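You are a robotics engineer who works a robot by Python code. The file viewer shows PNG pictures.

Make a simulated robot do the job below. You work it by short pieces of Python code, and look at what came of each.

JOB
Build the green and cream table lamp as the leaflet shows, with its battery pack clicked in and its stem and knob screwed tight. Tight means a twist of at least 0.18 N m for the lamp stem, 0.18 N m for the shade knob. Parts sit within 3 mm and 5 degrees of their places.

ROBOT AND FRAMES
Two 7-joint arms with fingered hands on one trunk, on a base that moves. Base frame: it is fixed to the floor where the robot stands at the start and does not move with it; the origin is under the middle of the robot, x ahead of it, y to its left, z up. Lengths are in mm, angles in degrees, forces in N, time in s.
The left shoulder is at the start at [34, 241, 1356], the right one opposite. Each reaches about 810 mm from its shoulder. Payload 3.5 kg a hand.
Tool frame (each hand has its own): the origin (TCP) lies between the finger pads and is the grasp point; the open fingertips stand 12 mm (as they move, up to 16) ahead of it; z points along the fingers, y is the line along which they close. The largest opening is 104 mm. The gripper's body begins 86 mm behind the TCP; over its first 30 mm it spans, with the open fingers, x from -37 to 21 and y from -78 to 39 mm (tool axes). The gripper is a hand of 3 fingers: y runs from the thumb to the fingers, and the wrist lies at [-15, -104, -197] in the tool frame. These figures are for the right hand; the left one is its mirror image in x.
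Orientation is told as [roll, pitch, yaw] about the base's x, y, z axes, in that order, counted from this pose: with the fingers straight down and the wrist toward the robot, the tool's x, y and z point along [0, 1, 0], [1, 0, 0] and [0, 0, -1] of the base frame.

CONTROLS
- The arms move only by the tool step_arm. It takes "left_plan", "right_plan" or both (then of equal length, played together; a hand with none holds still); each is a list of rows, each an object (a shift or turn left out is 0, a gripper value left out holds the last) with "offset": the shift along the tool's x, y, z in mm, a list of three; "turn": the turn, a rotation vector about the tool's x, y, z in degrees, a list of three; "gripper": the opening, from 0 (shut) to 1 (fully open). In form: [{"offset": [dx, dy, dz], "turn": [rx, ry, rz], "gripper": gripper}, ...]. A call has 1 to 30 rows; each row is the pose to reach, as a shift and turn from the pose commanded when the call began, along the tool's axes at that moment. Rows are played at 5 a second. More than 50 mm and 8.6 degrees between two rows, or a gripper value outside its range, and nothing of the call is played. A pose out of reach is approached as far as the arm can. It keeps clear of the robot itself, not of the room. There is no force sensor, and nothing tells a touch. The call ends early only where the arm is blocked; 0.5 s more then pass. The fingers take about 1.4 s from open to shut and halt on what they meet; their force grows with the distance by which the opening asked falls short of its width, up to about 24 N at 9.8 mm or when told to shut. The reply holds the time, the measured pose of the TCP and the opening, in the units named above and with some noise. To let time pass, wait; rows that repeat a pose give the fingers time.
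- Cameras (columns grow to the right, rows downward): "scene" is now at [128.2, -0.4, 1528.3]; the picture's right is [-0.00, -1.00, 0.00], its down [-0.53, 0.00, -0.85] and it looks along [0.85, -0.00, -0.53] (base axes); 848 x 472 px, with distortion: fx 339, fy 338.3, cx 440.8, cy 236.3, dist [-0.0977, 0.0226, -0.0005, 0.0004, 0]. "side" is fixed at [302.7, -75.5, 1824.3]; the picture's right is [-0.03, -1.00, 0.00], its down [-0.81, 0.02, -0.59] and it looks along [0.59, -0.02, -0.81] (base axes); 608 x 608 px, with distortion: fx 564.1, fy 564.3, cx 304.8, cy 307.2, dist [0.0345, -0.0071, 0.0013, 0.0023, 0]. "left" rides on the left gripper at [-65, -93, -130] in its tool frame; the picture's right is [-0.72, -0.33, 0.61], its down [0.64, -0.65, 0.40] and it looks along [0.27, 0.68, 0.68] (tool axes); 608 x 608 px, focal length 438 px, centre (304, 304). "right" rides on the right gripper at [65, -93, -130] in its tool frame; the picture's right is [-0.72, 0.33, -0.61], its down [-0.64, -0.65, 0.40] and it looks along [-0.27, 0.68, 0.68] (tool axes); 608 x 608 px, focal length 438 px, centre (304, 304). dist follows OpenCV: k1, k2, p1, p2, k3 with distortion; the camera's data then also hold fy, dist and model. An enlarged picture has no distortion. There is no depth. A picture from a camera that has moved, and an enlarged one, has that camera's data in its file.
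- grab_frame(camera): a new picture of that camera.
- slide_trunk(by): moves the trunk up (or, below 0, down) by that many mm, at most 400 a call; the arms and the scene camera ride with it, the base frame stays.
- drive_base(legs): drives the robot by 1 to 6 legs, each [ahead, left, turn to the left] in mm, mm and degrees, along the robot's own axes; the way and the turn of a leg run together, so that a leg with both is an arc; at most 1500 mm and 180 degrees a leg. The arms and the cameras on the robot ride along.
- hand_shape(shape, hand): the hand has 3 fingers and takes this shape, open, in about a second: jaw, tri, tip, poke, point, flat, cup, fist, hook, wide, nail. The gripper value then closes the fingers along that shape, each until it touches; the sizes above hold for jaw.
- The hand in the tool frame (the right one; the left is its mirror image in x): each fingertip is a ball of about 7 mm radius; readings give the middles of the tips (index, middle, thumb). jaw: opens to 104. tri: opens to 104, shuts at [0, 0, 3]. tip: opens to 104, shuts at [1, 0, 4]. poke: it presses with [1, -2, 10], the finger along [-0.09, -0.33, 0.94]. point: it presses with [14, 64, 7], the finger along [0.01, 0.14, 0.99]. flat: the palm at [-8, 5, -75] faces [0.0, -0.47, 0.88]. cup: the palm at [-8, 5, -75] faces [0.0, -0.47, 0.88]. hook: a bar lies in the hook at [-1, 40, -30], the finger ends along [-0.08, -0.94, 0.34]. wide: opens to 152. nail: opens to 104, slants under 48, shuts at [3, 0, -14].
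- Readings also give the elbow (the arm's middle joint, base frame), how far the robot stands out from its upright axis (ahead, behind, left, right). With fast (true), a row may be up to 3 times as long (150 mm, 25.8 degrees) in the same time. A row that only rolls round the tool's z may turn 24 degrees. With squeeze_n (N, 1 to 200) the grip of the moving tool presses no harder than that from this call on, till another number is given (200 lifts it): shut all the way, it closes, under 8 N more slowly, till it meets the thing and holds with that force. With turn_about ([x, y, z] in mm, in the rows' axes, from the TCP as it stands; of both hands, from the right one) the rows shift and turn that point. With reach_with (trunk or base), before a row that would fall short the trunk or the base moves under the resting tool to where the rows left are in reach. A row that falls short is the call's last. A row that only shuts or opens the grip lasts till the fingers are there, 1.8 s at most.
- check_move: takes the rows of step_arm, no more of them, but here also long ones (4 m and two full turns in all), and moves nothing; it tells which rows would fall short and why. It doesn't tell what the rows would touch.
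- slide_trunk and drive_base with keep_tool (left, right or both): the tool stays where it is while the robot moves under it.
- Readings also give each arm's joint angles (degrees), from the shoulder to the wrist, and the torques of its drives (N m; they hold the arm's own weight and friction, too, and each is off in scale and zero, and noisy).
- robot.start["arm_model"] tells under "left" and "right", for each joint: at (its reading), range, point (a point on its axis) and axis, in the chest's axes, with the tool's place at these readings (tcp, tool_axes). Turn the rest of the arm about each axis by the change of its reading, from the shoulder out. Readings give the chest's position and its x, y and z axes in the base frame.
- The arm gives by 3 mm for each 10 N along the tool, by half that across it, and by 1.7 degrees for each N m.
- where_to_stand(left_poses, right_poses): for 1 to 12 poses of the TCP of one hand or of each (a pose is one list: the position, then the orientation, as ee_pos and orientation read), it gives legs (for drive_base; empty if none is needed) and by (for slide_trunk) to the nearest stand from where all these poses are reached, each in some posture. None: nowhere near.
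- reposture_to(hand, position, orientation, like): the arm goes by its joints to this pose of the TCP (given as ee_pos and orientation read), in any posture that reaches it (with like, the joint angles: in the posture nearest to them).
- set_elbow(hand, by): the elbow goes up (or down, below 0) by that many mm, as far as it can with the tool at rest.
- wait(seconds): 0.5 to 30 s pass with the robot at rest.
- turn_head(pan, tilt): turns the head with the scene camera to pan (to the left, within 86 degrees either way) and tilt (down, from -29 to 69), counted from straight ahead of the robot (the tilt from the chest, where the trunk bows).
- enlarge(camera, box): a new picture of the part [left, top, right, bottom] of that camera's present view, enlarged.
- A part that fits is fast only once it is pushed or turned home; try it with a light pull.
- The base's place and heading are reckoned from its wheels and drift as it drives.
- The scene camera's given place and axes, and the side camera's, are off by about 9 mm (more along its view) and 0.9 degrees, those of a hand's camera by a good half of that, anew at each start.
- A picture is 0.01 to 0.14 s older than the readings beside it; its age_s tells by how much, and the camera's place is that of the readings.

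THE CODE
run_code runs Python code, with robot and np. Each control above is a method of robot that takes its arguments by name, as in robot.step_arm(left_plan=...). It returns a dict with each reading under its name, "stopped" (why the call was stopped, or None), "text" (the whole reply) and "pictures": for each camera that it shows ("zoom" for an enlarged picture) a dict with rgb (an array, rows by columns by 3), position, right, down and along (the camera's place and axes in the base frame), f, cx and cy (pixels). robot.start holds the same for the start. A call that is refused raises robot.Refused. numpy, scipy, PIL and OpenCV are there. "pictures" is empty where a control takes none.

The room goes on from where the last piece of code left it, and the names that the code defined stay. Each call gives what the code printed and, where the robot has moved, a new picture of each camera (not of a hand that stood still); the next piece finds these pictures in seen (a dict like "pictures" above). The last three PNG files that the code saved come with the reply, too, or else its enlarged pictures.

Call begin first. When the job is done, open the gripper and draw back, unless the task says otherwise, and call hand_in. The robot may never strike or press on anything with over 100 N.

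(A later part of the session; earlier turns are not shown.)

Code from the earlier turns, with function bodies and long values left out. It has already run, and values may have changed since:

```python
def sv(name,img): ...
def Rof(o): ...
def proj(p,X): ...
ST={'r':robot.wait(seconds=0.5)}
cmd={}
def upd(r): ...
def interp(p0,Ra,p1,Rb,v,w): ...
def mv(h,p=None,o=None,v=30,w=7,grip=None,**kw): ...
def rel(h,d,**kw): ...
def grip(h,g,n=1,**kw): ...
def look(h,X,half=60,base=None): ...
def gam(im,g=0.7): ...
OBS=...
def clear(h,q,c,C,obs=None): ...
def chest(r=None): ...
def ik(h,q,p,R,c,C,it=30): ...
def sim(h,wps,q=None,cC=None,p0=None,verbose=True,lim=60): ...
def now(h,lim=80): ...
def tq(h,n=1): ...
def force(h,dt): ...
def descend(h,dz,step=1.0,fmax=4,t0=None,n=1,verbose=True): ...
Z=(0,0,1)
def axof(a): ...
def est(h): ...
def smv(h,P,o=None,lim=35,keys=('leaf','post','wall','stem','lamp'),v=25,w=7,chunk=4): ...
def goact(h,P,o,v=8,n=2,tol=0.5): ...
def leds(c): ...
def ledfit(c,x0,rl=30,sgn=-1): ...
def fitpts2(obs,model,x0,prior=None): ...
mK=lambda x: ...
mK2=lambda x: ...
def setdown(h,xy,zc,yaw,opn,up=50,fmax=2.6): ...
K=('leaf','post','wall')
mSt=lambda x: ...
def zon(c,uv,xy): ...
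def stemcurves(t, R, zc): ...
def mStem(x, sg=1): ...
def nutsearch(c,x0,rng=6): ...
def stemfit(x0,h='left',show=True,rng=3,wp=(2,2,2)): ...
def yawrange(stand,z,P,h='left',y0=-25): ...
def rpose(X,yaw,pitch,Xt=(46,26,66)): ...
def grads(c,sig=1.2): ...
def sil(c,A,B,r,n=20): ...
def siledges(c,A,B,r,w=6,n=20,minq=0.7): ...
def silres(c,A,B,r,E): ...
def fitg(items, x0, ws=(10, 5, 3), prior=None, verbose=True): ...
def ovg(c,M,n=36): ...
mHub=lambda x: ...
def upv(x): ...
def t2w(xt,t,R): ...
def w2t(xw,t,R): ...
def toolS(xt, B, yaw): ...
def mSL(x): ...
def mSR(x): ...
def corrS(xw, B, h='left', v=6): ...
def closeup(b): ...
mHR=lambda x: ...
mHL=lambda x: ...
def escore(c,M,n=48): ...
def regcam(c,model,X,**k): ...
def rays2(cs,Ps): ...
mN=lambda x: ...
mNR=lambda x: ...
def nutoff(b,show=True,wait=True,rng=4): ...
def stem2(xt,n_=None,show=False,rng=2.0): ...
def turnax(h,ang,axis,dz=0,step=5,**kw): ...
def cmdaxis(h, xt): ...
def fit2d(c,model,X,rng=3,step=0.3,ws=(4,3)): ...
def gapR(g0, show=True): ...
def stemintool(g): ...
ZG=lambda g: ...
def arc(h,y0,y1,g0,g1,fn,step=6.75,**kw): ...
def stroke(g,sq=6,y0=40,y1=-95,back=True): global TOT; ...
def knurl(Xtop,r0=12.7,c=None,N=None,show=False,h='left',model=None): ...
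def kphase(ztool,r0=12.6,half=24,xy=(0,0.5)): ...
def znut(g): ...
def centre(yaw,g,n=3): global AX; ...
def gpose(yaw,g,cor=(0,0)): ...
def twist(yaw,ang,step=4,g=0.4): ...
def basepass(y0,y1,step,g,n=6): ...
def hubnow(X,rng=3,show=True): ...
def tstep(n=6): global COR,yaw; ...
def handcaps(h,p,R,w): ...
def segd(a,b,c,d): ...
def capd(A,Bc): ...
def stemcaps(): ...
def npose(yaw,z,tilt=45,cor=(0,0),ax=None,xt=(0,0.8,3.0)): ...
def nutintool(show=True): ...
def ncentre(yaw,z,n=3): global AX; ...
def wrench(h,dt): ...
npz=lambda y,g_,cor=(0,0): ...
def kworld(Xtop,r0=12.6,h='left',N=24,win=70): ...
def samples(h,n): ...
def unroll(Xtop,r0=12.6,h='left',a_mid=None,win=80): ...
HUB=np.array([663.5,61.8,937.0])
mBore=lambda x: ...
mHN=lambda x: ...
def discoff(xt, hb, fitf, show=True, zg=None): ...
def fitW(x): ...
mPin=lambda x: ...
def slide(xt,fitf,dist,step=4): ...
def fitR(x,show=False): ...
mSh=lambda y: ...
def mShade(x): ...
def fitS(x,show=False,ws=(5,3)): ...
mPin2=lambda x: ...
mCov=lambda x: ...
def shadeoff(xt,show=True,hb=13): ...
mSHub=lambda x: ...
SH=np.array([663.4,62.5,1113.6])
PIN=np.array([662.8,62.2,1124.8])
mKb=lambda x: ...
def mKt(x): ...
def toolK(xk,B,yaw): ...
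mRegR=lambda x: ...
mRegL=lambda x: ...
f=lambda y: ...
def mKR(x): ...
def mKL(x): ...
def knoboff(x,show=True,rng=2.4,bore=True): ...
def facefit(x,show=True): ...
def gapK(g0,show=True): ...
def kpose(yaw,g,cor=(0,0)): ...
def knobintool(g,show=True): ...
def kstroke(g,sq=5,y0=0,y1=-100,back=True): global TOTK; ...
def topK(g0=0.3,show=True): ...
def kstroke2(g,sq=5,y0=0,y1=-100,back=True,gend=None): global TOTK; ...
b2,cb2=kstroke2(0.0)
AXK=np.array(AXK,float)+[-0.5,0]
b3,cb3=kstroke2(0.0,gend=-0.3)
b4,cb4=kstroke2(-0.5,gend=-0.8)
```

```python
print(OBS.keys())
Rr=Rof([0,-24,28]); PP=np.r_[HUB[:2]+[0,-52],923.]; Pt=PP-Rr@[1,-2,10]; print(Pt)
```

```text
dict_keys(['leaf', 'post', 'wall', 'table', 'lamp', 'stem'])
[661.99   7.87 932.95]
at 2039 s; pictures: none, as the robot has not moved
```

```python
def shadeclear(h,p,R,w=30):
    best=(1e9,)
    for k,(a,b,r) in handcaps(h,p,R,w).items():
        for t in np.linspace(0,1,15):
            x=a+t*(b-a); dr=max(0,np.linalg.norm(x[:2]-PIN[:2])-60); dz=max(0,1066-x[2],x[2]-1106)
            d=np.hypot(dr,dz)-r
            if d<best[0]: best=(round(d,1),k)
    return best
w1=(np.array([590,-60,1000.]),Rof([0,-35,28])); w2=(Pt+[-25,-25,30],Rr); w3=(Pt+[0,0,9],Rr)
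cur=cmd['right']
for w in (w1,w2,w3):
    print(min(shadeclear('right',p,R) for p,R in interp(*cur,*w,10,3))); cur=w
sim('right',[w1,w2,w3])
```

```text
(np.float64(51.5), 'i0')
(np.float64(7.7), 'i2')
(np.float64(1.4), 'palm')
[590.0, -60.0, 1000.0] q [21, 24, -56, 102, -10, -27, 42] elb [217.0, -357.0, 1112.0] e 0.0 {'stem': (58, 'fing')}
[637.0, -17.0, 963.0] q [35, 13, -64, 83, 2, -34, 38] elb [291.0, -309.0, 1131.0] e 0.0 {'stem': (2, 'fing')}
[662.0, 8.0, 942.0] q [37, 5, -64, 69, 0, -27, 39] elb [308.0, -270.0, 1136.0] e 0.0 {'lamp': (46, 'fing'), 'stem': (5, 'fing')}
at 2039 s; pictures: none, as the robot has not moved
```

```python
c,C=chest(); q0=np.array(ST['r']['right_joint angles'],float); print(q0)
for ang in (-90,-115,-135):
  PPx=np.r_[HUB[:2]+52*np.array([np.cos(np.radians(ang)),np.sin(np.radians(ang))]),923.]
  for o in ([0,-24,28],[0,-35,28],[0,-42,28],[0,-35,15],[0,-42,15],[15,-24,20],[15,-30,15],[20,-30,10]):
    R=Rof(o); P=PPx-R@[1,-2,10]; q=q0.copy()
    for p,RR in interp(*cmd['right'],P,R,25,7): q,e=ik('right',q,p,RR,c,C)
    cl=clear('right',q,c,C)
    print(ang,o,shadeclear('right',P,R),np.round(q).astype(int).tolist(),round(e,1),cl['leaf'],cl['table'],np.round(R@[-0.09,-0.33,0.94],2))
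```

```text
[ 12.1  20.9 -45.9 107.2 -21.  -16.3  42.4]
-90 [0, -24, 28] (np.float64(13.2), 'palm') [37, 4, -65, 67, -1, -26, 39] 0.0 (134, 'palm') (67, 'fing') [ 0.11 -0.04 -0.99]
-90 [0, -35, 28] (np.float64(21.8), 'palm') [26, 1, -52, 65, -20, -11, 42] 0.0 (132, 'palm') (52, 'fing') [ 0.28  0.05 -0.96]
-90 [0, -42, 28] (np.float64(30.6), 'palm') [19, -4, -39, 61, -30, 2, 38] 0.1 (130, 'wr') (42, 'fing') [ 0.38  0.1  -0.92]
-90 [0, -35, 15] (np.float64(20.0), 'palm') [14, -12, -32, 66, -44, -15, 43] 0.2 (150, 'palm') (52, 'fing') [ 0.28 -0.02 -0.96]
-90 [0, -42, 15] (np.float64(27.9), 'palm') [9, -23, -14, 62, -52, 4, 31] 0.0 (150, 'palm') (42, 'fing') [ 0.39  0.01 -0.92]
-90 [15, -24, 20] (np.float64(24.2), 'palm') [40, 7, -68, 64, 10, -17, 47] 0.1 (112, 'wr') (64, 'fing') [ 0.02  0.17 -0.98]
-90 [15, -30, 15] (np.float64(27.9), 'palm') [28, 3, -53, 65, -9, -15, 48] 0.0 (122, 'palm') (56, 'fing') [ 0.13  0.2  -0.97]
-90 [20, -30, 10] (np.float64(33.7), 'palm') [26, 1, -50, 65, -10, -13, 50] 0.0 (119, 'palm') (54, 'fing') [ 0.13  0.26 -0.96]
-115 [0, -24, 28] (np.float64(13.7), 'palm') [33, 5, -63, 73, -4, -29, 39] 0.0 (149, 'palm') (67, 'fing') [ 0.11 -0.04 -0.99]
-115 [0, -35, 28] (np.float64(24.8), 'palm') [22, 3, -51, 71, -22, -14, 41] 0.0 (148, 'palm') (52, 'fing') [ 0.28  0.05 -0.96]
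-115 [0, -42, 28] (np.float64(35.1), 'palm') [15, -2, -40, 67, -31, 0, 38] 0.0 (147, 'palm') (42, 'fing') [ 0.38  0.1  -0.92]
-115 [0, -35, 15] (np.float64(23.3), 'palm') [10, -11, -34, 71, -45, -16, 42] 0.1 (165, 'palm') (53, 'fing') [ 0.28 -0.02 -0.96]
-115 [0, -42, 15] (np.float64(32.9), 'palm') [4, -22, -16, 67, -53, 3, 32] 0.0 (165, 'palm') (42, 'fing') [ 0.39  0.01 -0.92]
-115 [15, -24, 20] (np.float64(23.6), 'palm') [35, 8, -65, 70, 6, -21, 46] 0.0 (130, 'palm') (64, 'fing') [ 0.02  0.17 -0.98]
-115 [15, -30, 15] (np.float64(29.0), 'palm') [24, 4, -52, 71, -11, -17, 47] 0.0 (137, 'palm') (57, 'fing') [ 0.13  0.2  -0.97]
-115 [20, -30, 10] (np.float64(34.6), 'palm') [22, 2, -49, 71, -12, -15, 49] 0.0 (134, 'palm') (55, 'fing') [ 0.13  0.26 -0.96]
-135 [0, -24, 28] (np.float64(13.9), 'palm') [30, 5, -62, 75, -6, -31, 39] 0.0 (166, 'palm') (67, 'fing') [ 0.11 -0.04 -0.99]
-135 [0, -35, 28] (np.float64(26.1), 'palm') [19, 2, -51, 74, -24, -15, 41] 0.0 (164, 'palm') (52, 'fing') [ 0.28  0.05 -0.96]
-135 [0, -42, 28] (np.float64(37.0), 'palm') [13, -3, -40, 70, -33, -1, 38] 0.0 (163, 'palm') (42, 'fing') [ 0.38  0.1  -0.92]
-135 [0, -35, 15] (np.float64(25.3), 'palm') [7, -13, -34, 73, -47, -17, 42] 0.1 (181, 'palm') (52, 'fing') [ 0.28 -0.02 -0.96]
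-135 [0, -42, 15] (np.float64(35.8), 'palm') [1, -23, -17, 69, -51, 3, 28] 0.2 (181, 'palm') (42, 'fing') [ 0.39  0.01 -0.92]
-135 [15, -24, 20] (np.float64(21.9), 'palm') [32, 8, -63, 73, 3, -23, 46] 0.0 (146, 'palm') (64, 'fing') [ 0.02  0.17 -0.98]
-135 [15, -30, 15] (np.float64(28.2), 'palm') [21, 3, -51, 74, -13, -19, 47] 0.0 (153, 'palm') (56, 'fing') [ 0.13  0.2  -0.97]
-135 [20, -30, 10] (np.float64(33.4), 'palm') [19, 1, -48, 73, -15, -17, 48] 0.0 (151, 'palm') (54, 'fing') [ 0.13  0.26 -0.96]
at 2039 s; pictures: none, as the robot has not moved
```

```python
Rr=Rof([15,-30,15]); ang=-115; PP=np.r_[HUB[:2]+52*np.array([np.cos(np.radians(ang)),np.sin(np.radians(ang))]),923.]; Pt=PP-Rr@[1,-2,10]
w1=(np.array([590,-60,1000.]),Rof([8,-38,22])); w2=(Pt+[-20,-20,25],Rr); w3=(Pt+[0,0,9],Rr)
cur=cmd['right']
for w in (w1,w2,w3):
    print(min(shadeclear('right',p,R) for p,R in interp(*cur,*w,10,3))); cur=w
smv('right',*w1,keys=K); smv('right',*w2,keys=K); goact('right',*w3)
print(est('right')[0],w3[0],ST['r']['right_joint angles'])
```

```text
(np.float64(51.7), 'i0')
(np.float64(29.5), 'i2')
(np.float64(21.9), 'palm')
[639.87  11.01 939.69] [639.58  10.47 941.14] [25.2, 4.8, -54.1, 73.3, -11.7, -19.1, 49.5]
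at 2044 s; pictures: scene, right, side
```

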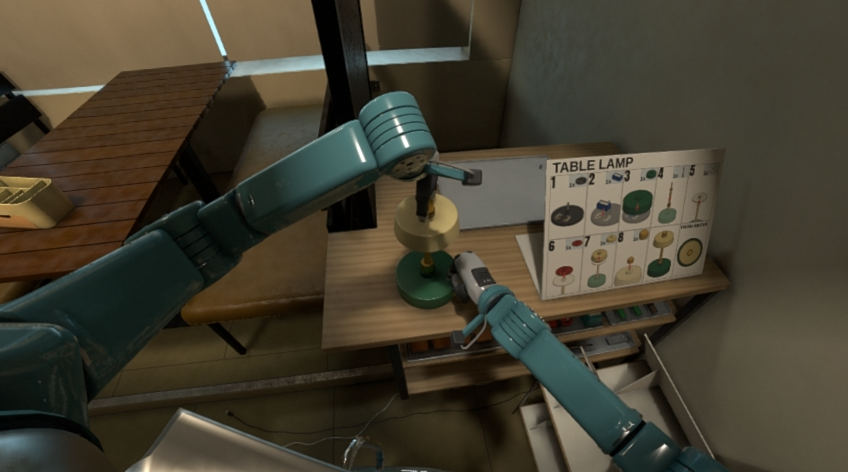

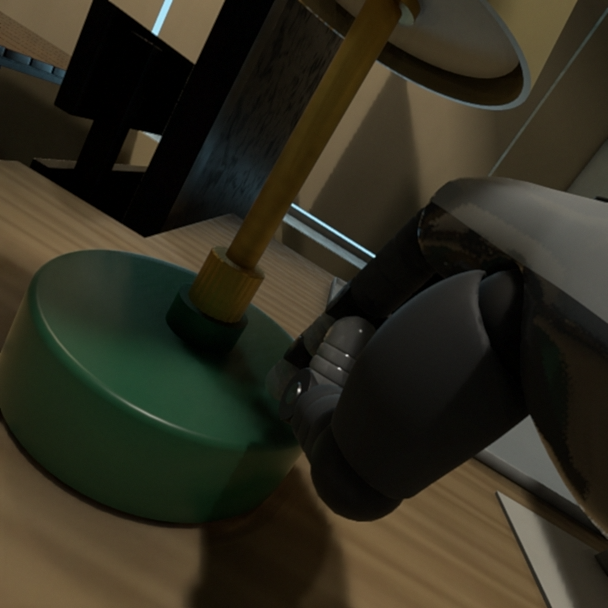

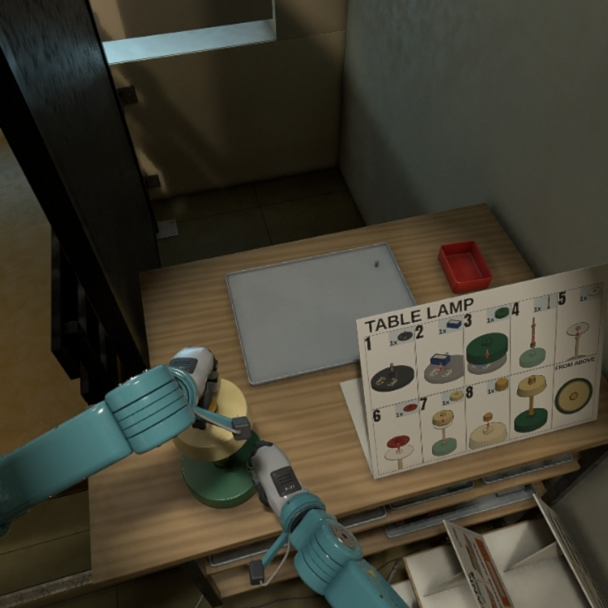

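```python
n_before=look('right',HUB+[0,0,10],30)
t0r,Fz=descend('right',15,step=1.5,fmax=12,n=2)
n_after=look('right',HUB+[0,0,10],30)
sv('m.png',np.hstack([gam(n_before['rgb'],0.5),gam(n_after['rgb'],0.5)]))
print(knobintool(-0.33))
```

```text
1.5 cmd z 939.6 at [639.65  10.77 938.33] F [-1.72 -1.07  1.08]
3.0 cmd z 938.1 at [639.39  11.21 937.41] F [ 1.76  1.43 -0.95]
4.5 cmd z 936.6 at [640.56  11.2  935.62] F [ 1.44  1.2  -0.77]
6.0 cmd z 935.1 at [640.09  10.63 934.86] F [ 1.81  1.5  -1.03]
7.5 cmd z 933.6 at [640.63  11.42 932.46] F [ 1.76  1.55 -1.02]
9.0 cmd z 932.1 at [639.46  11.07 931.58] F [ 0.88  0.97 -0.86]
10.5 cmd z 930.6 at [639.74   9.95 930.25] F [ 0.68  0.85 -2.99]
12.0 cmd z 929.1 at [639.56  10.63 930.67] F [-1.14 -0.32 -2.79]
13.5 cmd z 927.6 at [642.    11.91 929.91] F [-1.12 -0.52 -4.68]
15.0 cmd z 926.1 at [642.92  12.46 932.02] F [-7.71 -4.09 -6.2 ]
(array([-1.54, -0.14, 10.73]), array([ 662.03,   61.71, 1113.27]))
at 2056 s; pictures: scene, right, side, m.png, l1.png
```

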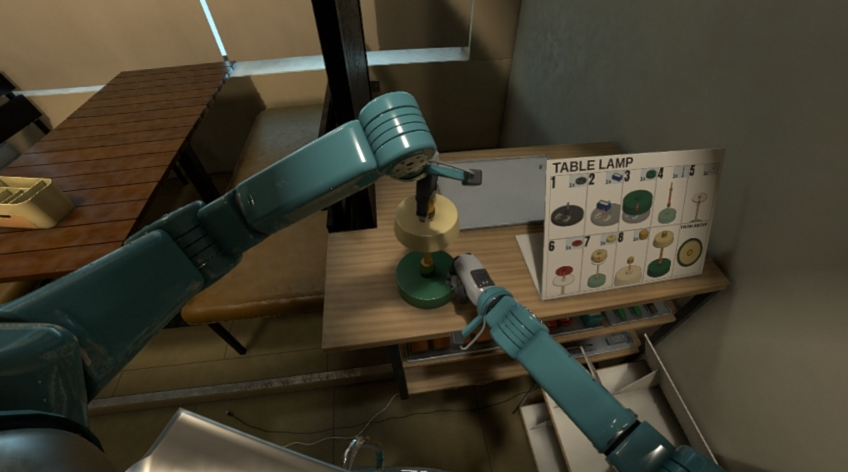

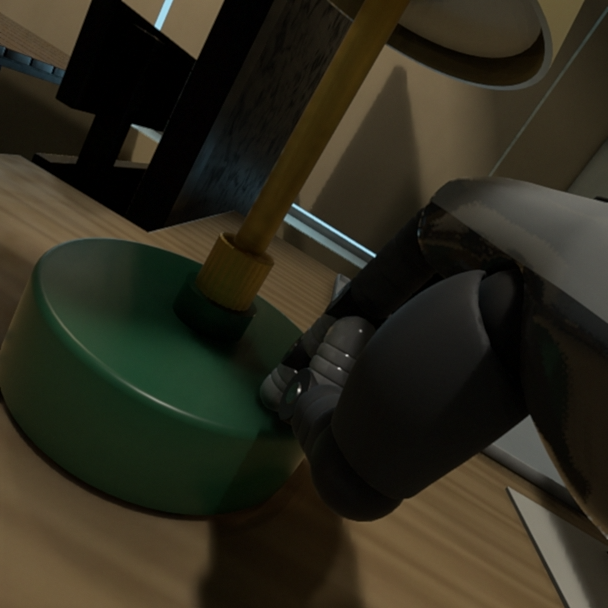

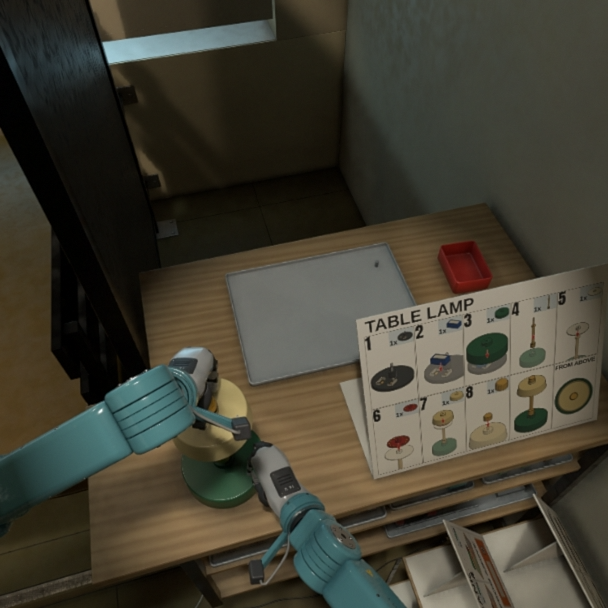

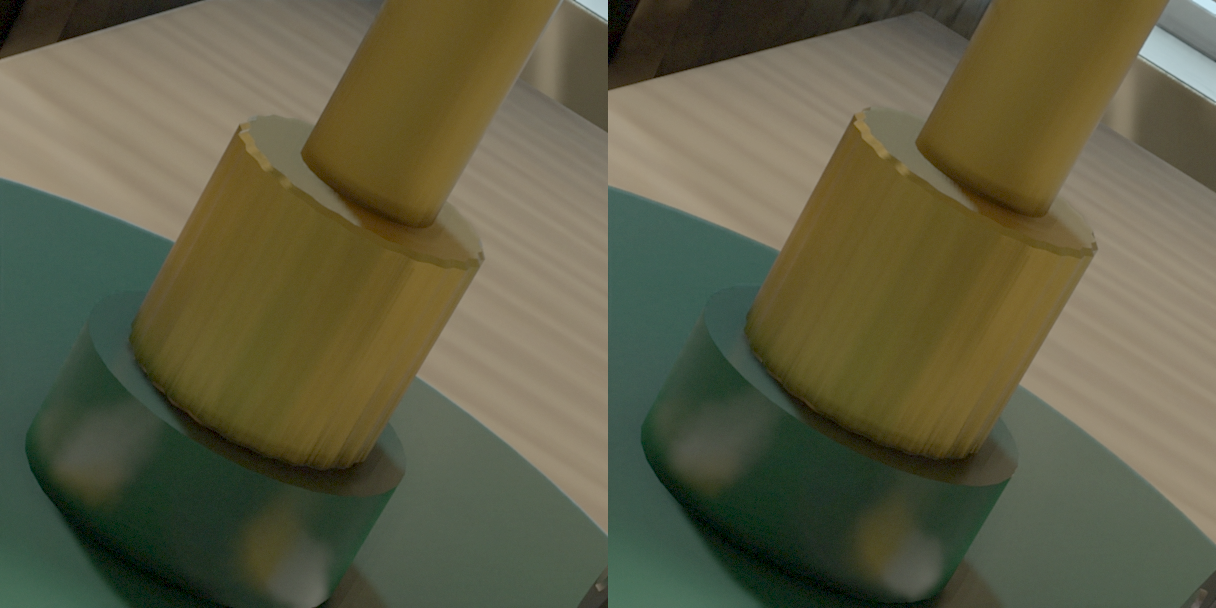

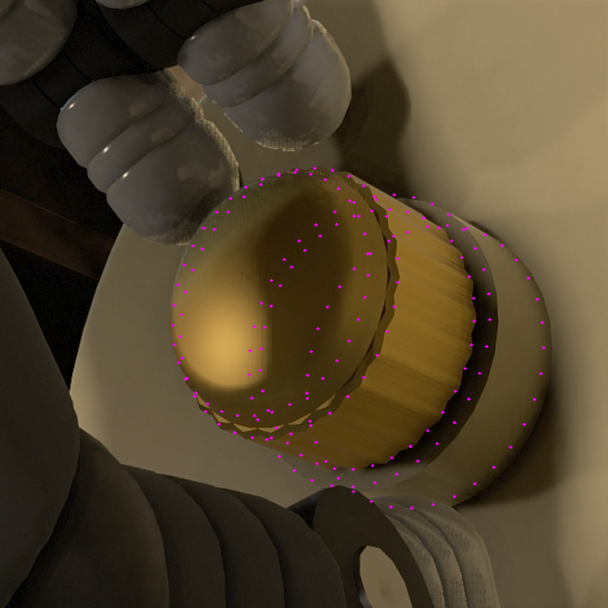

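```python
S=samples('right',8); print(wrench('right',S.mean(0)-t0r), force('right',S.mean(0)-t0r), S.mean(0)-t0r)
print(est('right')[0],cmd['right'][0],ST['r']['right_orientation'],ST['r']['right_joint angles'],ST['r']['right_elbow'])
c=look('right',PP+[0,0,4],30); sv('r1.png',gam(c['rgb'],0.45))
```

```text
[-6.26 -3.87 -8.1   0.17 -0.03  0.08] [-6.87 -3.67 -7.53] [-6.16  4.5  -2.02 -4.48  0.25 -1.77 -0.15]
[642.96  12.33 932.09] [641.    10.62 926.14] [15.0, -30.4, 15.3] [25.1, 3.5, -53.2, 70.1, -12.6, -16.5, 49.5] [259.9, -257.3, 1103.9]
at 2060 s; pictures: scene, side, r1.png
```

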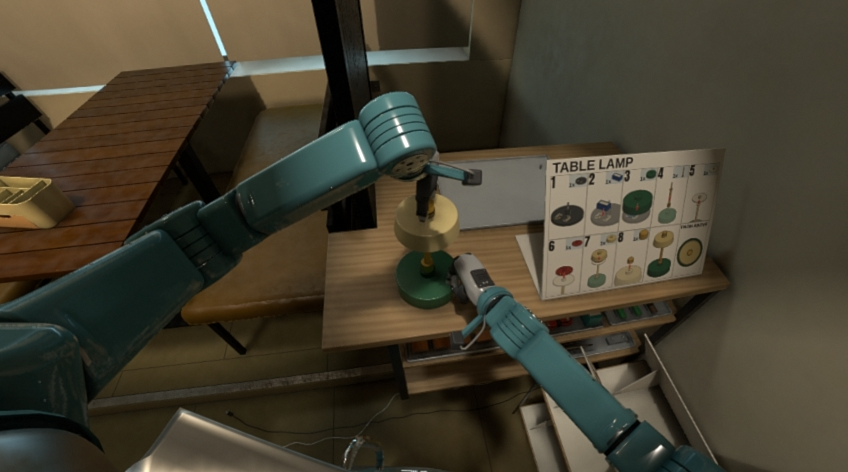

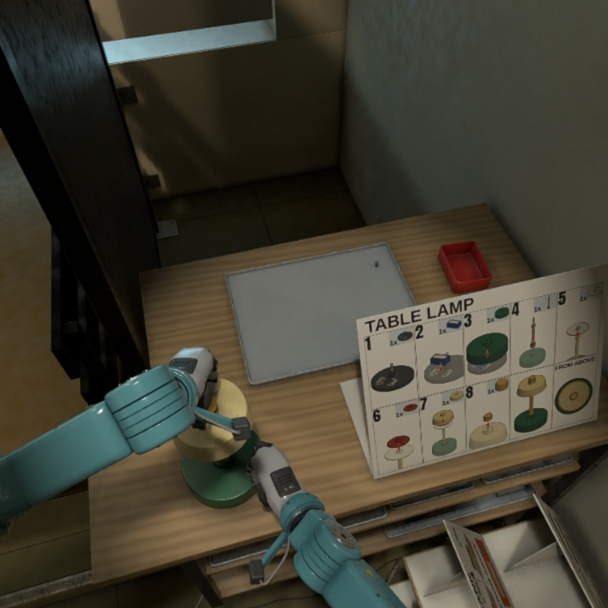

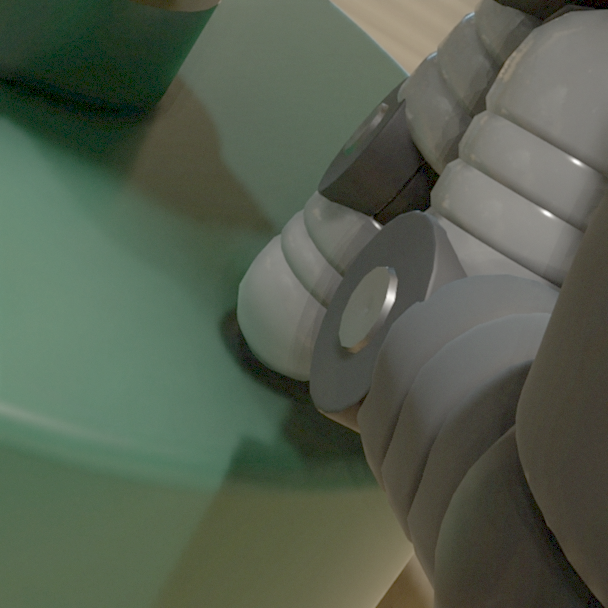

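```python
rel('right',[0,0,-1.0]); print(force('right',tq('right',4)-t0r),est('right')[0])
AXK=AXK+[-0.6,-1.2]
mv('left',*kpose(-8,-0.5)); print(knobintool(-0.33))
k0=look('left',SH+[0,0,8],30); n0=look('right',HUB+[0,0,10],30)
S0=samples('left',8)
grip('left',0.0,n=2,squeeze_n=22); print(ST['r']['left_opening'],ST['r']['left_tips'] if 'left_tips' in ST['r'] else [k for k in ST['r'] if 'left' in k])
S1=samples('left',8); print('grip',wrench('left',S1.mean(0)-S0.mean(0)))
k1=look('left',SH+[0,0,8],30)
sv('m.png',np.hstack([gam(k0['rgb'],0.6),gam(k1['rgb'],0.6)]))
```

```text
[-6.95 -3.32 -9.18] [643.17  12.51 932.07]
(array([ 0.15,  0.99, 11.59]), array([ 661.18,   61.71, 1113.27]))
19.5 ['left_ee_pos', 'left_orientation', 'left_opening', 'left_shape', 'left_fingertips', 'left_joint angles', 'left_joint torques', 'left_elbow', "left joints allow a turn about the tool's z of", 'trunk travel left (down, up)']
grip [-0.89  0.69  0.09 -0.04  0.11  0.01]
at 2072 s; pictures: scene, left, side, l1.png, m.png
```

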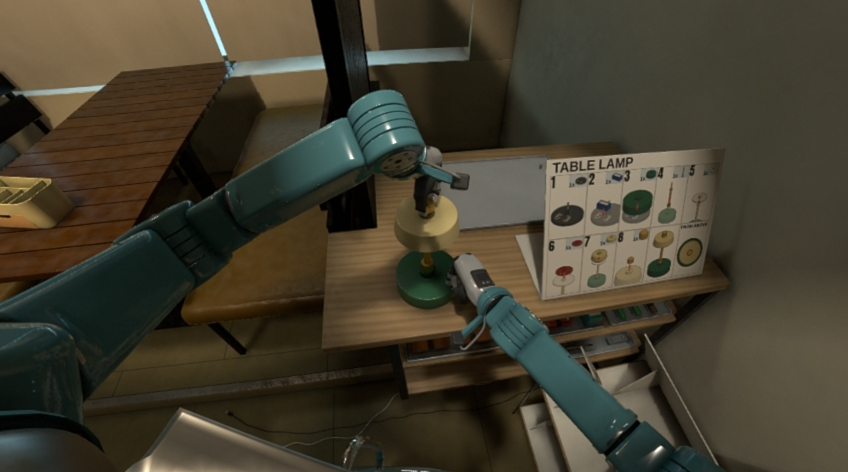

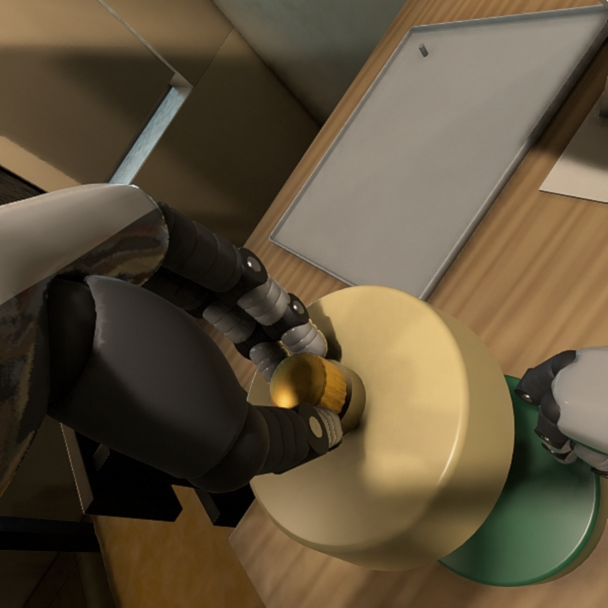

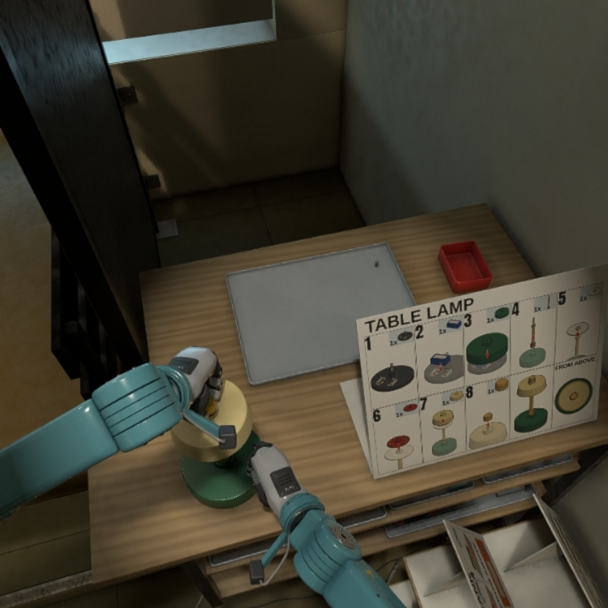

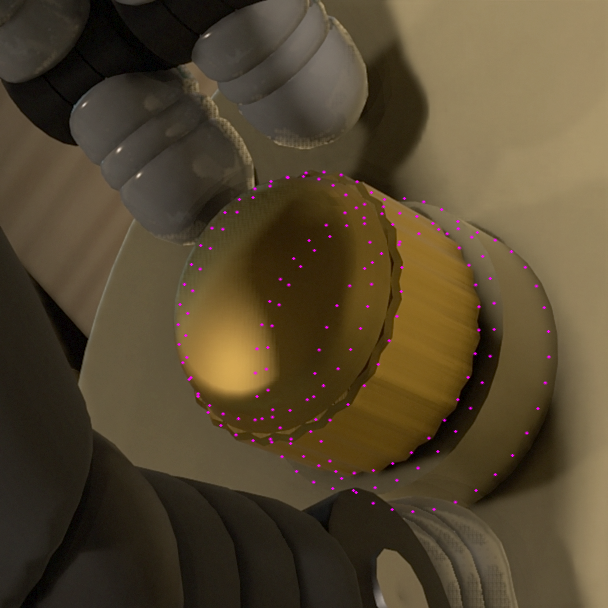

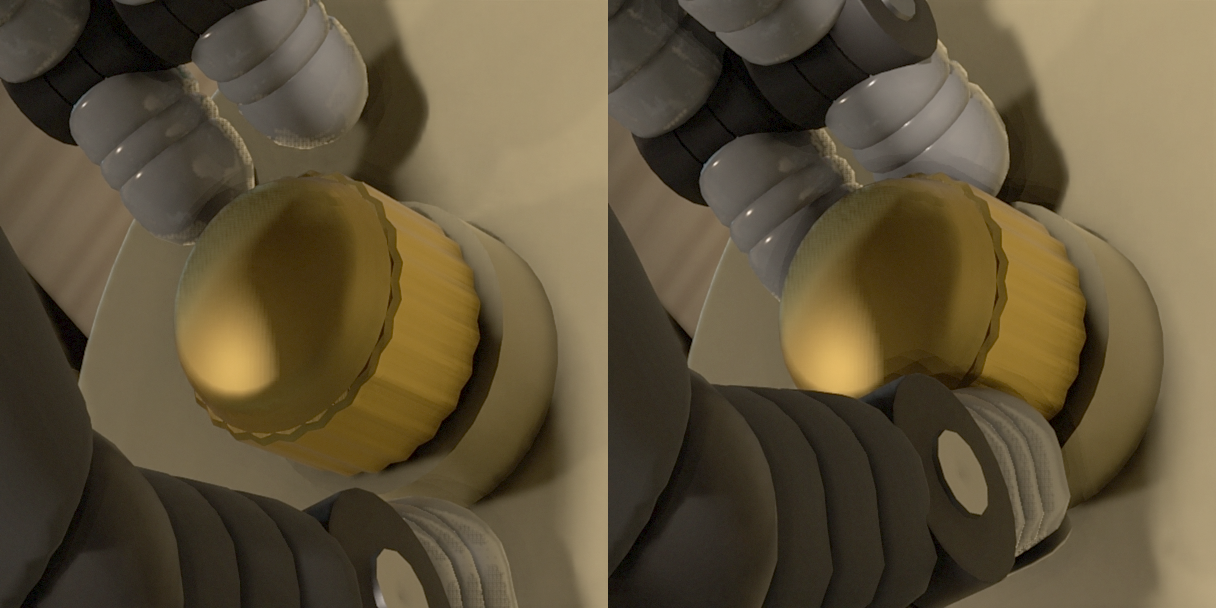

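```python
ims=[k1]; y=-8
for i in range(5):
    arc('left',y,y-5,-0.5,-0.5,kpose,step=2.5); y-=5
    S=samples('left',3); w=wrench('left',S.mean(0)-S1.mean(0)); ims.append(look('left',SH+[0,0,8],30))
    print(y,np.round(w,2),ST['r']['left_opening'],ST['r']['left_fingertips'],ST['r']['left_orientation'])
    if np.hypot(w[0],w[1])>9: print('side load'); break
import cv2
sv('m.png',np.vstack([np.hstack([cv2.resize(gam(i['rgb'],0.6),(440,440)) for i in (ims+ims[-1:]*6)[k:k+3]]) for k in (0,3)]))
n1=look('right',HUB+[0,0,10],30); sv('n.png',np.hstack([gam(n0['rgb'],0.5),gam(n1['rgb'],0.5)]))
```

```text
-13 [-0.96 -1.23  0.42 -0.04  0.02 -0.08] 16.7 [[-9.5, 15.2, 4.9], [8.1, 15.6, 5.1], [-1.1, -17.4, 2.9]] [0.0, -0.1, -13.0]
-18 [-1.6   0.5   0.66 -0.18 -0.1  -0.19] 17.0 [[-9.5, 15.2, 4.9], [10.8, 15.9, 3.8], [-1.6, -15.7, 3.5]] [0.0, -0.1, -17.7]
-23 [-1.93  1.3  -0.17 -0.42 -0.08 -0.35] 17.0 [[-9.5, 15.2, 4.9], [10.8, 15.9, 3.8], [-0.5, -16.5, 3.3]] [-0.1, -0.1, -22.8]
-28 [-0.89  3.7  -0.93 -0.76 -0.16 -0.49] 18.2 [[-8.3, 16.3, 3.4], [8.3, 15.6, 2.9], [1.3, -17.1, 2.3]] [0.1, -0.1, -27.4]
-33 [ 0.99  2.76  1.2  -0.8  -0.02 -0.53] 18.4 [[-8.3, 16.3, 3.4], [8.3, 15.6, 2.9], [1.3, -17.1, 2.3]] [0.2, -0.1, -32.5]
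at 2084 s; pictures: scene, left, side, m.png, n.png
```

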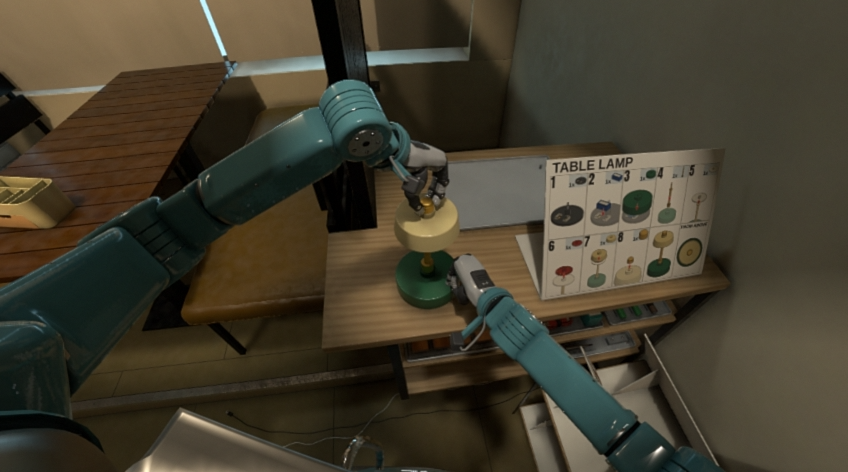

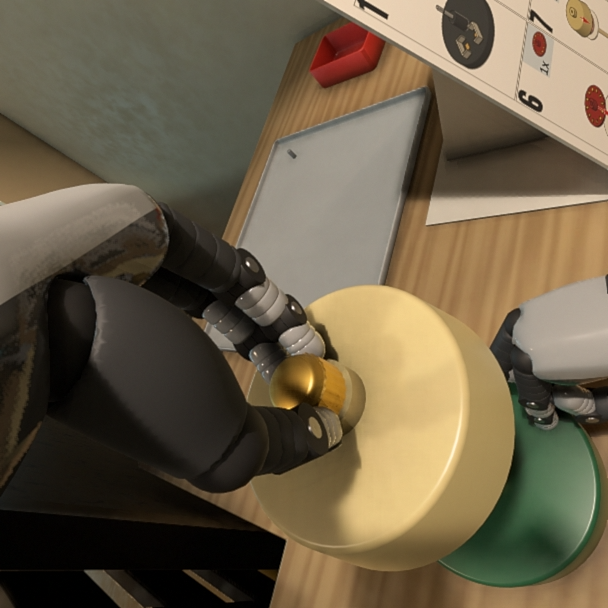

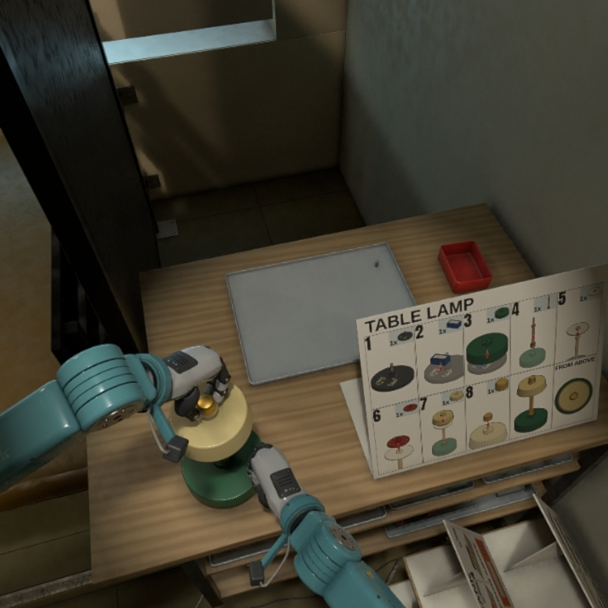

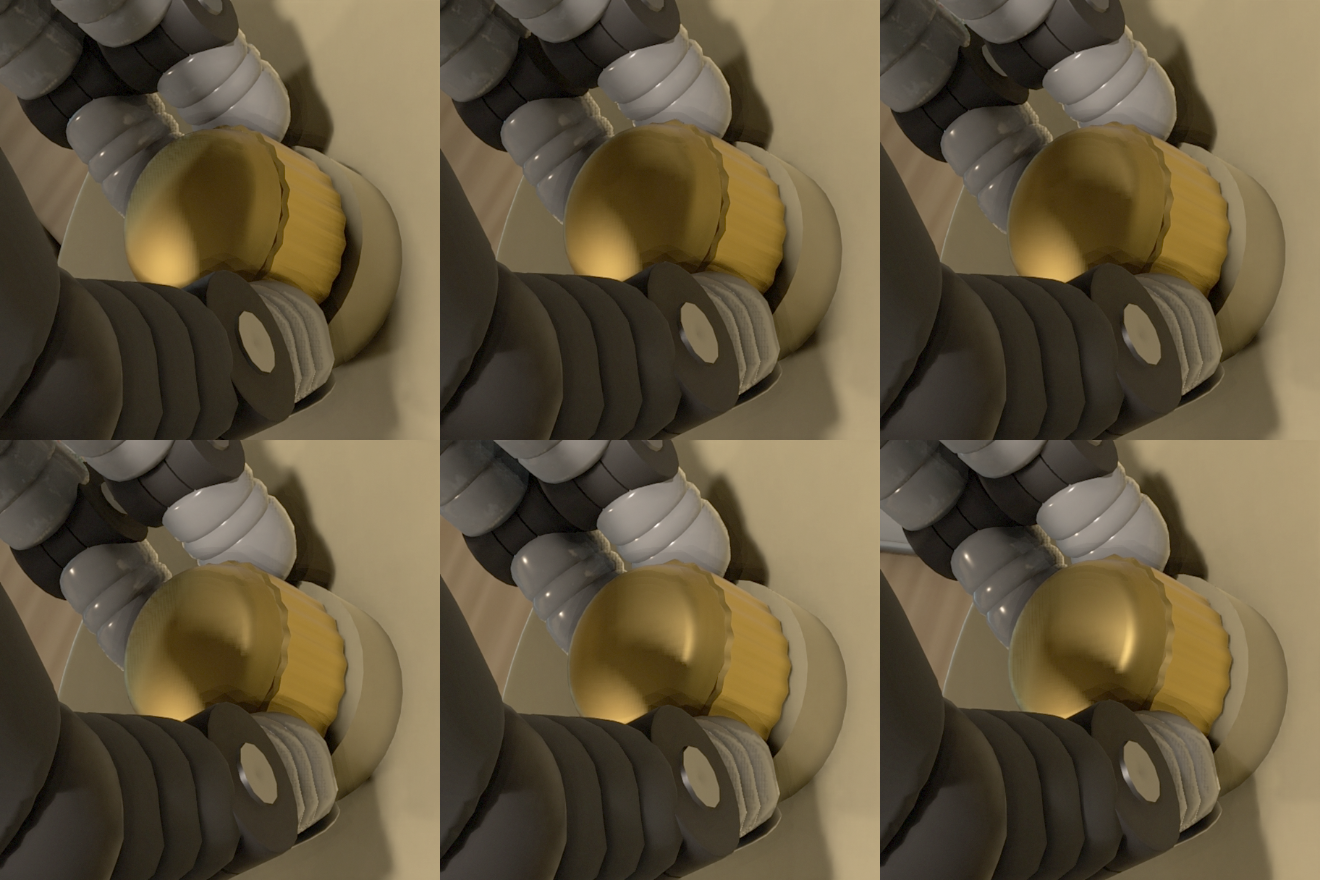

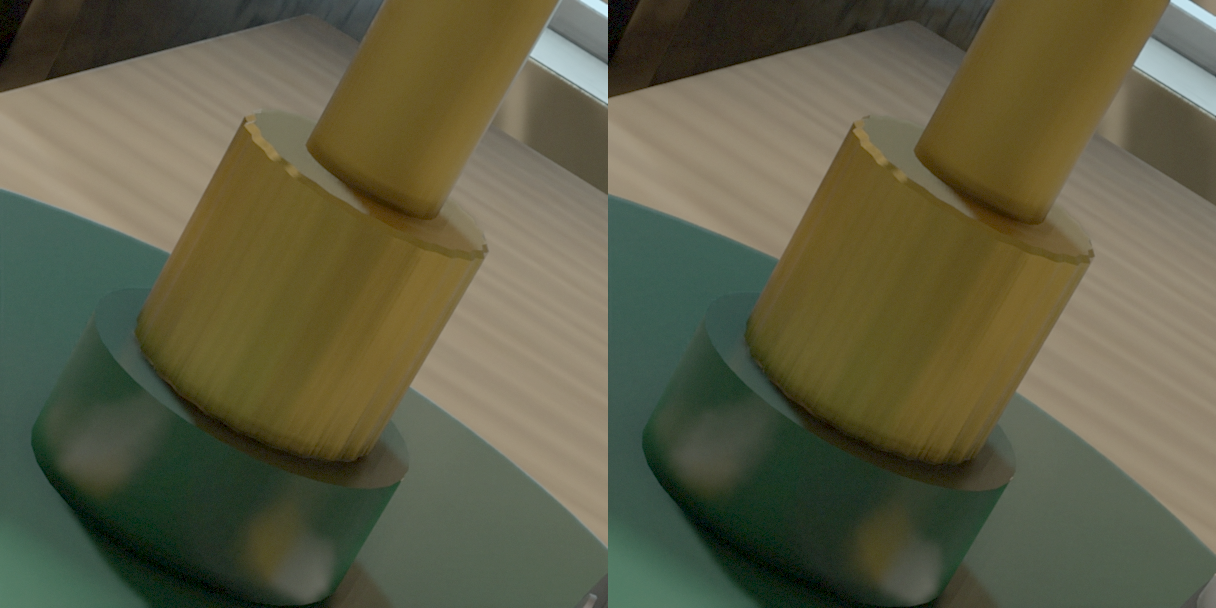

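```python
ims=[ims[-1]]
for i in range(2):
    arc('left',y,y-5,-0.5,-0.5,kpose,step=2.5); y-=5
    S=samples('left',2); ims.append(look('left',SH+[0,0,8],30))
    print(y,ST['r']['left_opening'],ST['r']['left_fingertips'],ST['r']['left_orientation'])
def samp2(h,n):
    T=[];O=[]
    for i in range(n):
        upd(robot.wait(seconds=0.5)); T.append(ST['r'][h+'_joint torques']); O.append(ST['r'][h+'_orientation'])
    return np.array(T),np.array(O)
Sa,Oa=samp2('left',24); ims.append(look('left',SH+[0,0,8],30))
grip('left',0.38); robot.wait(seconds=0.5)
Sb,Ob=samp2('left',24); ims.append(look('left',SH+[0,0,8],30))
print('held',np.round(wrench('left',Sa.mean(0)-Sb.mean(0)),3),'ori',Oa.mean(0)-Ob.mean(0))
print([round(wrench('left',Sa[k:k+6].mean(0)-Sb.mean(0))[5],2) for k in range(0,24,6)], np.round(Sa.mean(0)-Sb.mean(0),3))
sv('m.png',np.vstack([np.hstack([cv2.resize(gam(i['rgb'],0.6),(440,440)) for i in (ims+ims[-1:]*6)[k:k+3]]) for k in (0,3)]))
```

```text
-38 18.4 [[-8.3, 16.3, 3.4], [8.3, 15.6, 2.9], [1.3, -17.1, 2.3]] [-0.1, 0.0, -37.5]
-43 17.3 [[-10.1, 16.3, 3.4], [8.1, 16.9, 4.3], [2.3, -15.9, 1.4]] [0.1, -0.3, -42.8]
held [-2.    0.06  0.92  0.06  0.03 -0.04] ori [ 0.02 -0.04  0.09]
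[np.float64(-0.16), np.float64(-0.02), np.float64(0.01), np.float64(-0.01)] [-0.13 -0.37 -0.12  0.56  0.37 -0.15 -0.01]
at 2115 s; pictures: scene, left, side, m.png
```

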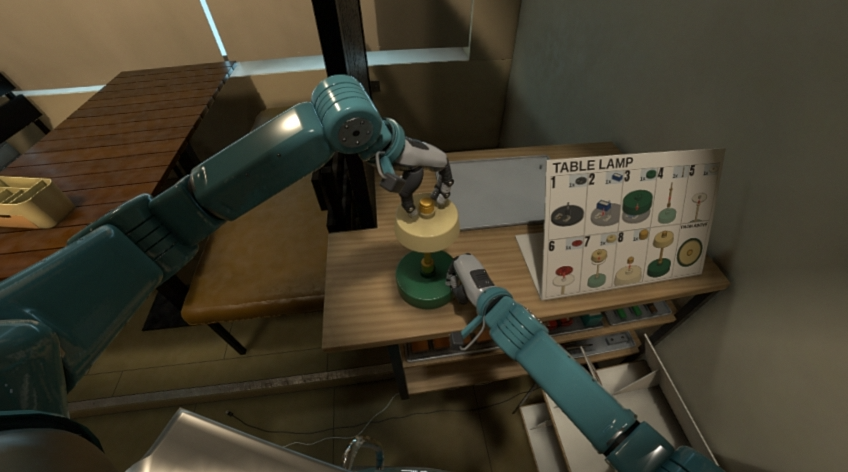

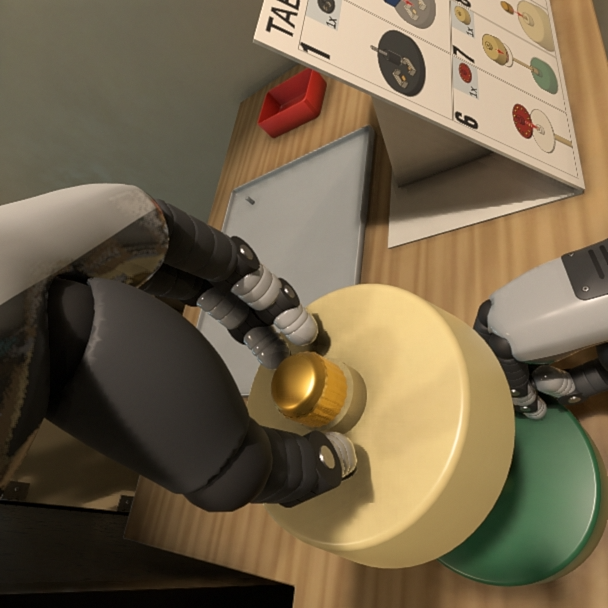

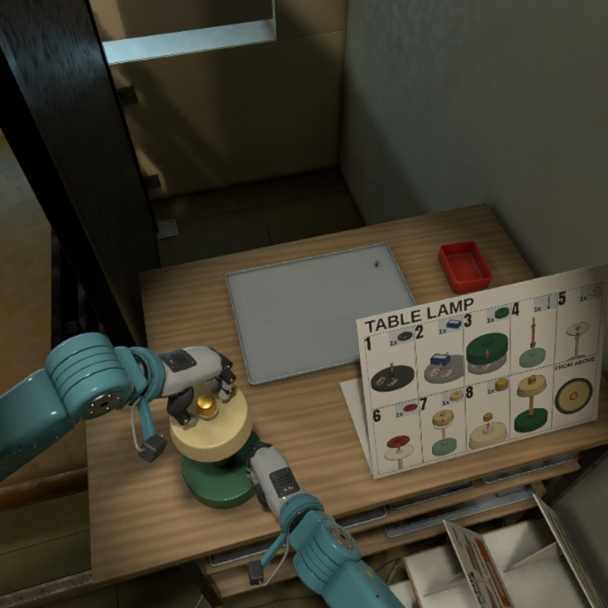

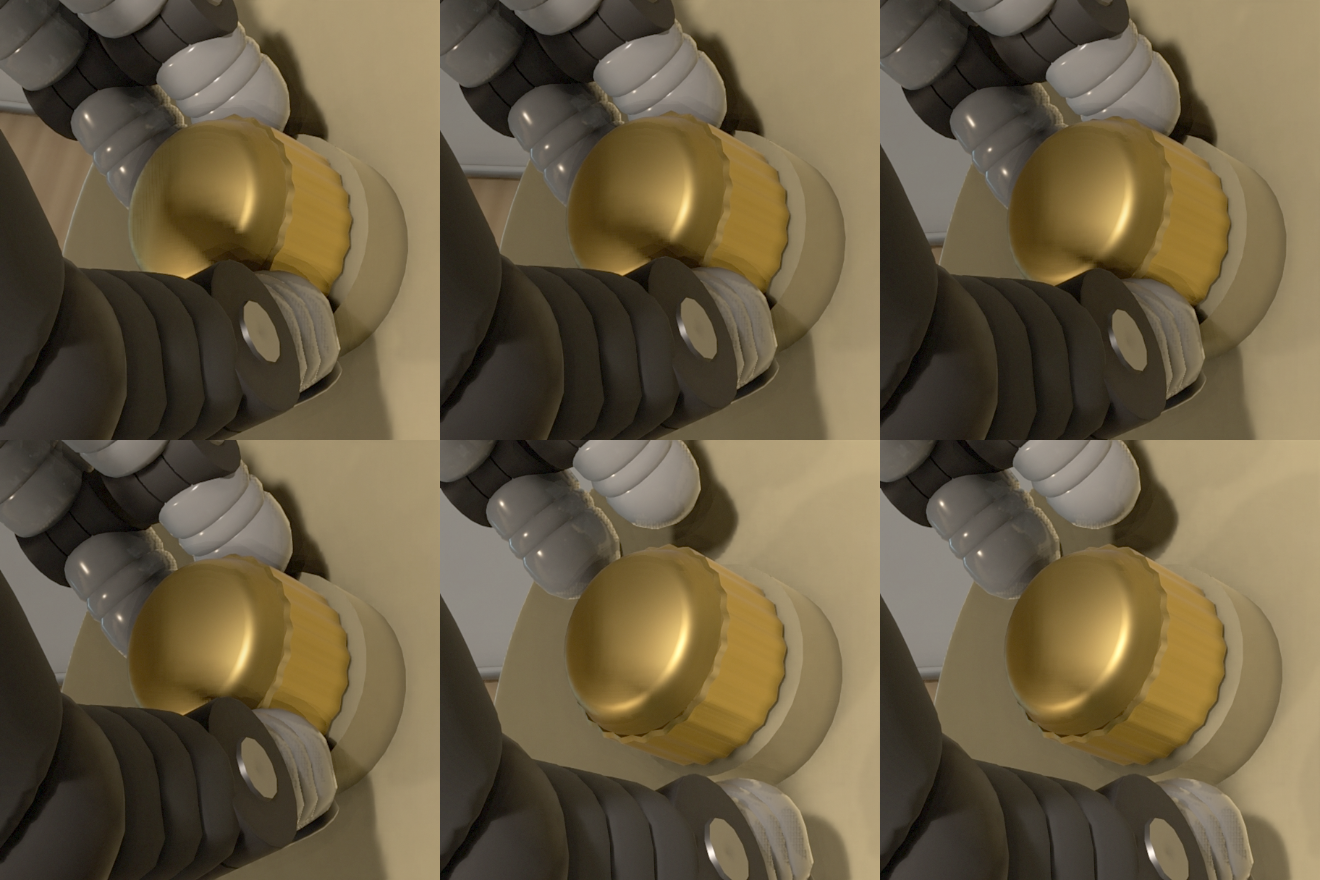

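```python
from scipy.ndimage import map_coordinates
def kphase(c=None,show=None,g=-0.33):
    if c is None: robot.wait(seconds=0.5); c=look('left',SH+[0,0,8],30)
    zb=SH[2]+g
    m=lambda X:(mKL(np.r_[X,0,0])[0]+[(X-[0,0,g],15,Z,'near'),(X-[0,0,g+10],15,Z,'near')],[])
    Y=fit2d(c,m,np.r_[PIN[:2],zb],rng=3); o=c['position']; a0=np.degrees(np.arctan2(*(o-Y)[1::-1]))
    A=np.radians(a0+np.arange(-12,63.1,0.25)); I=c['rgb'].astype(float); out=[]; U=[]
    for z in np.arange(-2,15.5,0.1):
        P=Y+np.c_[13.35*np.cos(A),13.35*np.sin(A),np.full(len(A),z)]; uv=np.array([proj(c,p) for p in P[::10]]); u=np.interp(np.arange(len(A)),np.arange(0,len(A),10),uv[:,0]); v=np.interp(np.arange(len(A)),np.arange(0,len(A),10),uv[:,1])
        U.append(np.stack([map_coordinates(I[...,k],[v,u],order=1) for k in range(3)],-1))
    U=np.array(U); zs=np.arange(-2,15.5,0.1); ph=[]
    for lo,hi in((-1.2,1.2),(3,11)):
        sel=(zs>=lo)&(zs<=hi); s=(U[sel][...,2]/(U[sel][...,0]+1)).mean(0) if lo<0 else U[sel].sum(-1).mean(0)
        s=s-np.polyval(np.polyfit(A-A.mean(),s,3),A-A.mean()); zc=(s*np.hanning(len(s))*np.exp(-24j*A)).sum(); ph.append(round((-np.degrees(np.angle(zc))/24)%15,1))
    if show: sv(show,cv2.resize(gam(U[::-1].astype(np.uint8),0.7),None,fx=3,fy=3))
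    return ph,round(a0,1)
print(kphase(ims[-1],'u.png')); print(kphase(k0))
for yy in (-43,-30,-20,-8):
    arc('left',y,yy,-0.5,-0.5,kpose); y=yy; print(y,kphase(),knobintool(-0.33,show=False)[0])
```

```text
([np.float64(6.9), np.float64(5.6)], np.float64(171.7))
([np.float64(9.0), np.float64(3.6)], np.float64(-152.7))
-43 ([np.float64(4.2), np.float64(5.5)], np.float64(171.7)) [-0.71  0.44 12.64]
-30 ([np.float64(3.7), np.float64(6.4)], np.float64(-175.4)) [-0.93  0.99 12.56]
-20 ([np.float64(13.6), np.float64(8.7)], np.float64(-165.5)) [-0.8   0.81 12.14]
-8 ([np.float64(13.1), np.float64(8.9)], np.float64(-152.9)) [ 0.04  0.42 12.14]
at 2122 s; pictures: scene, left, side, u.png
```

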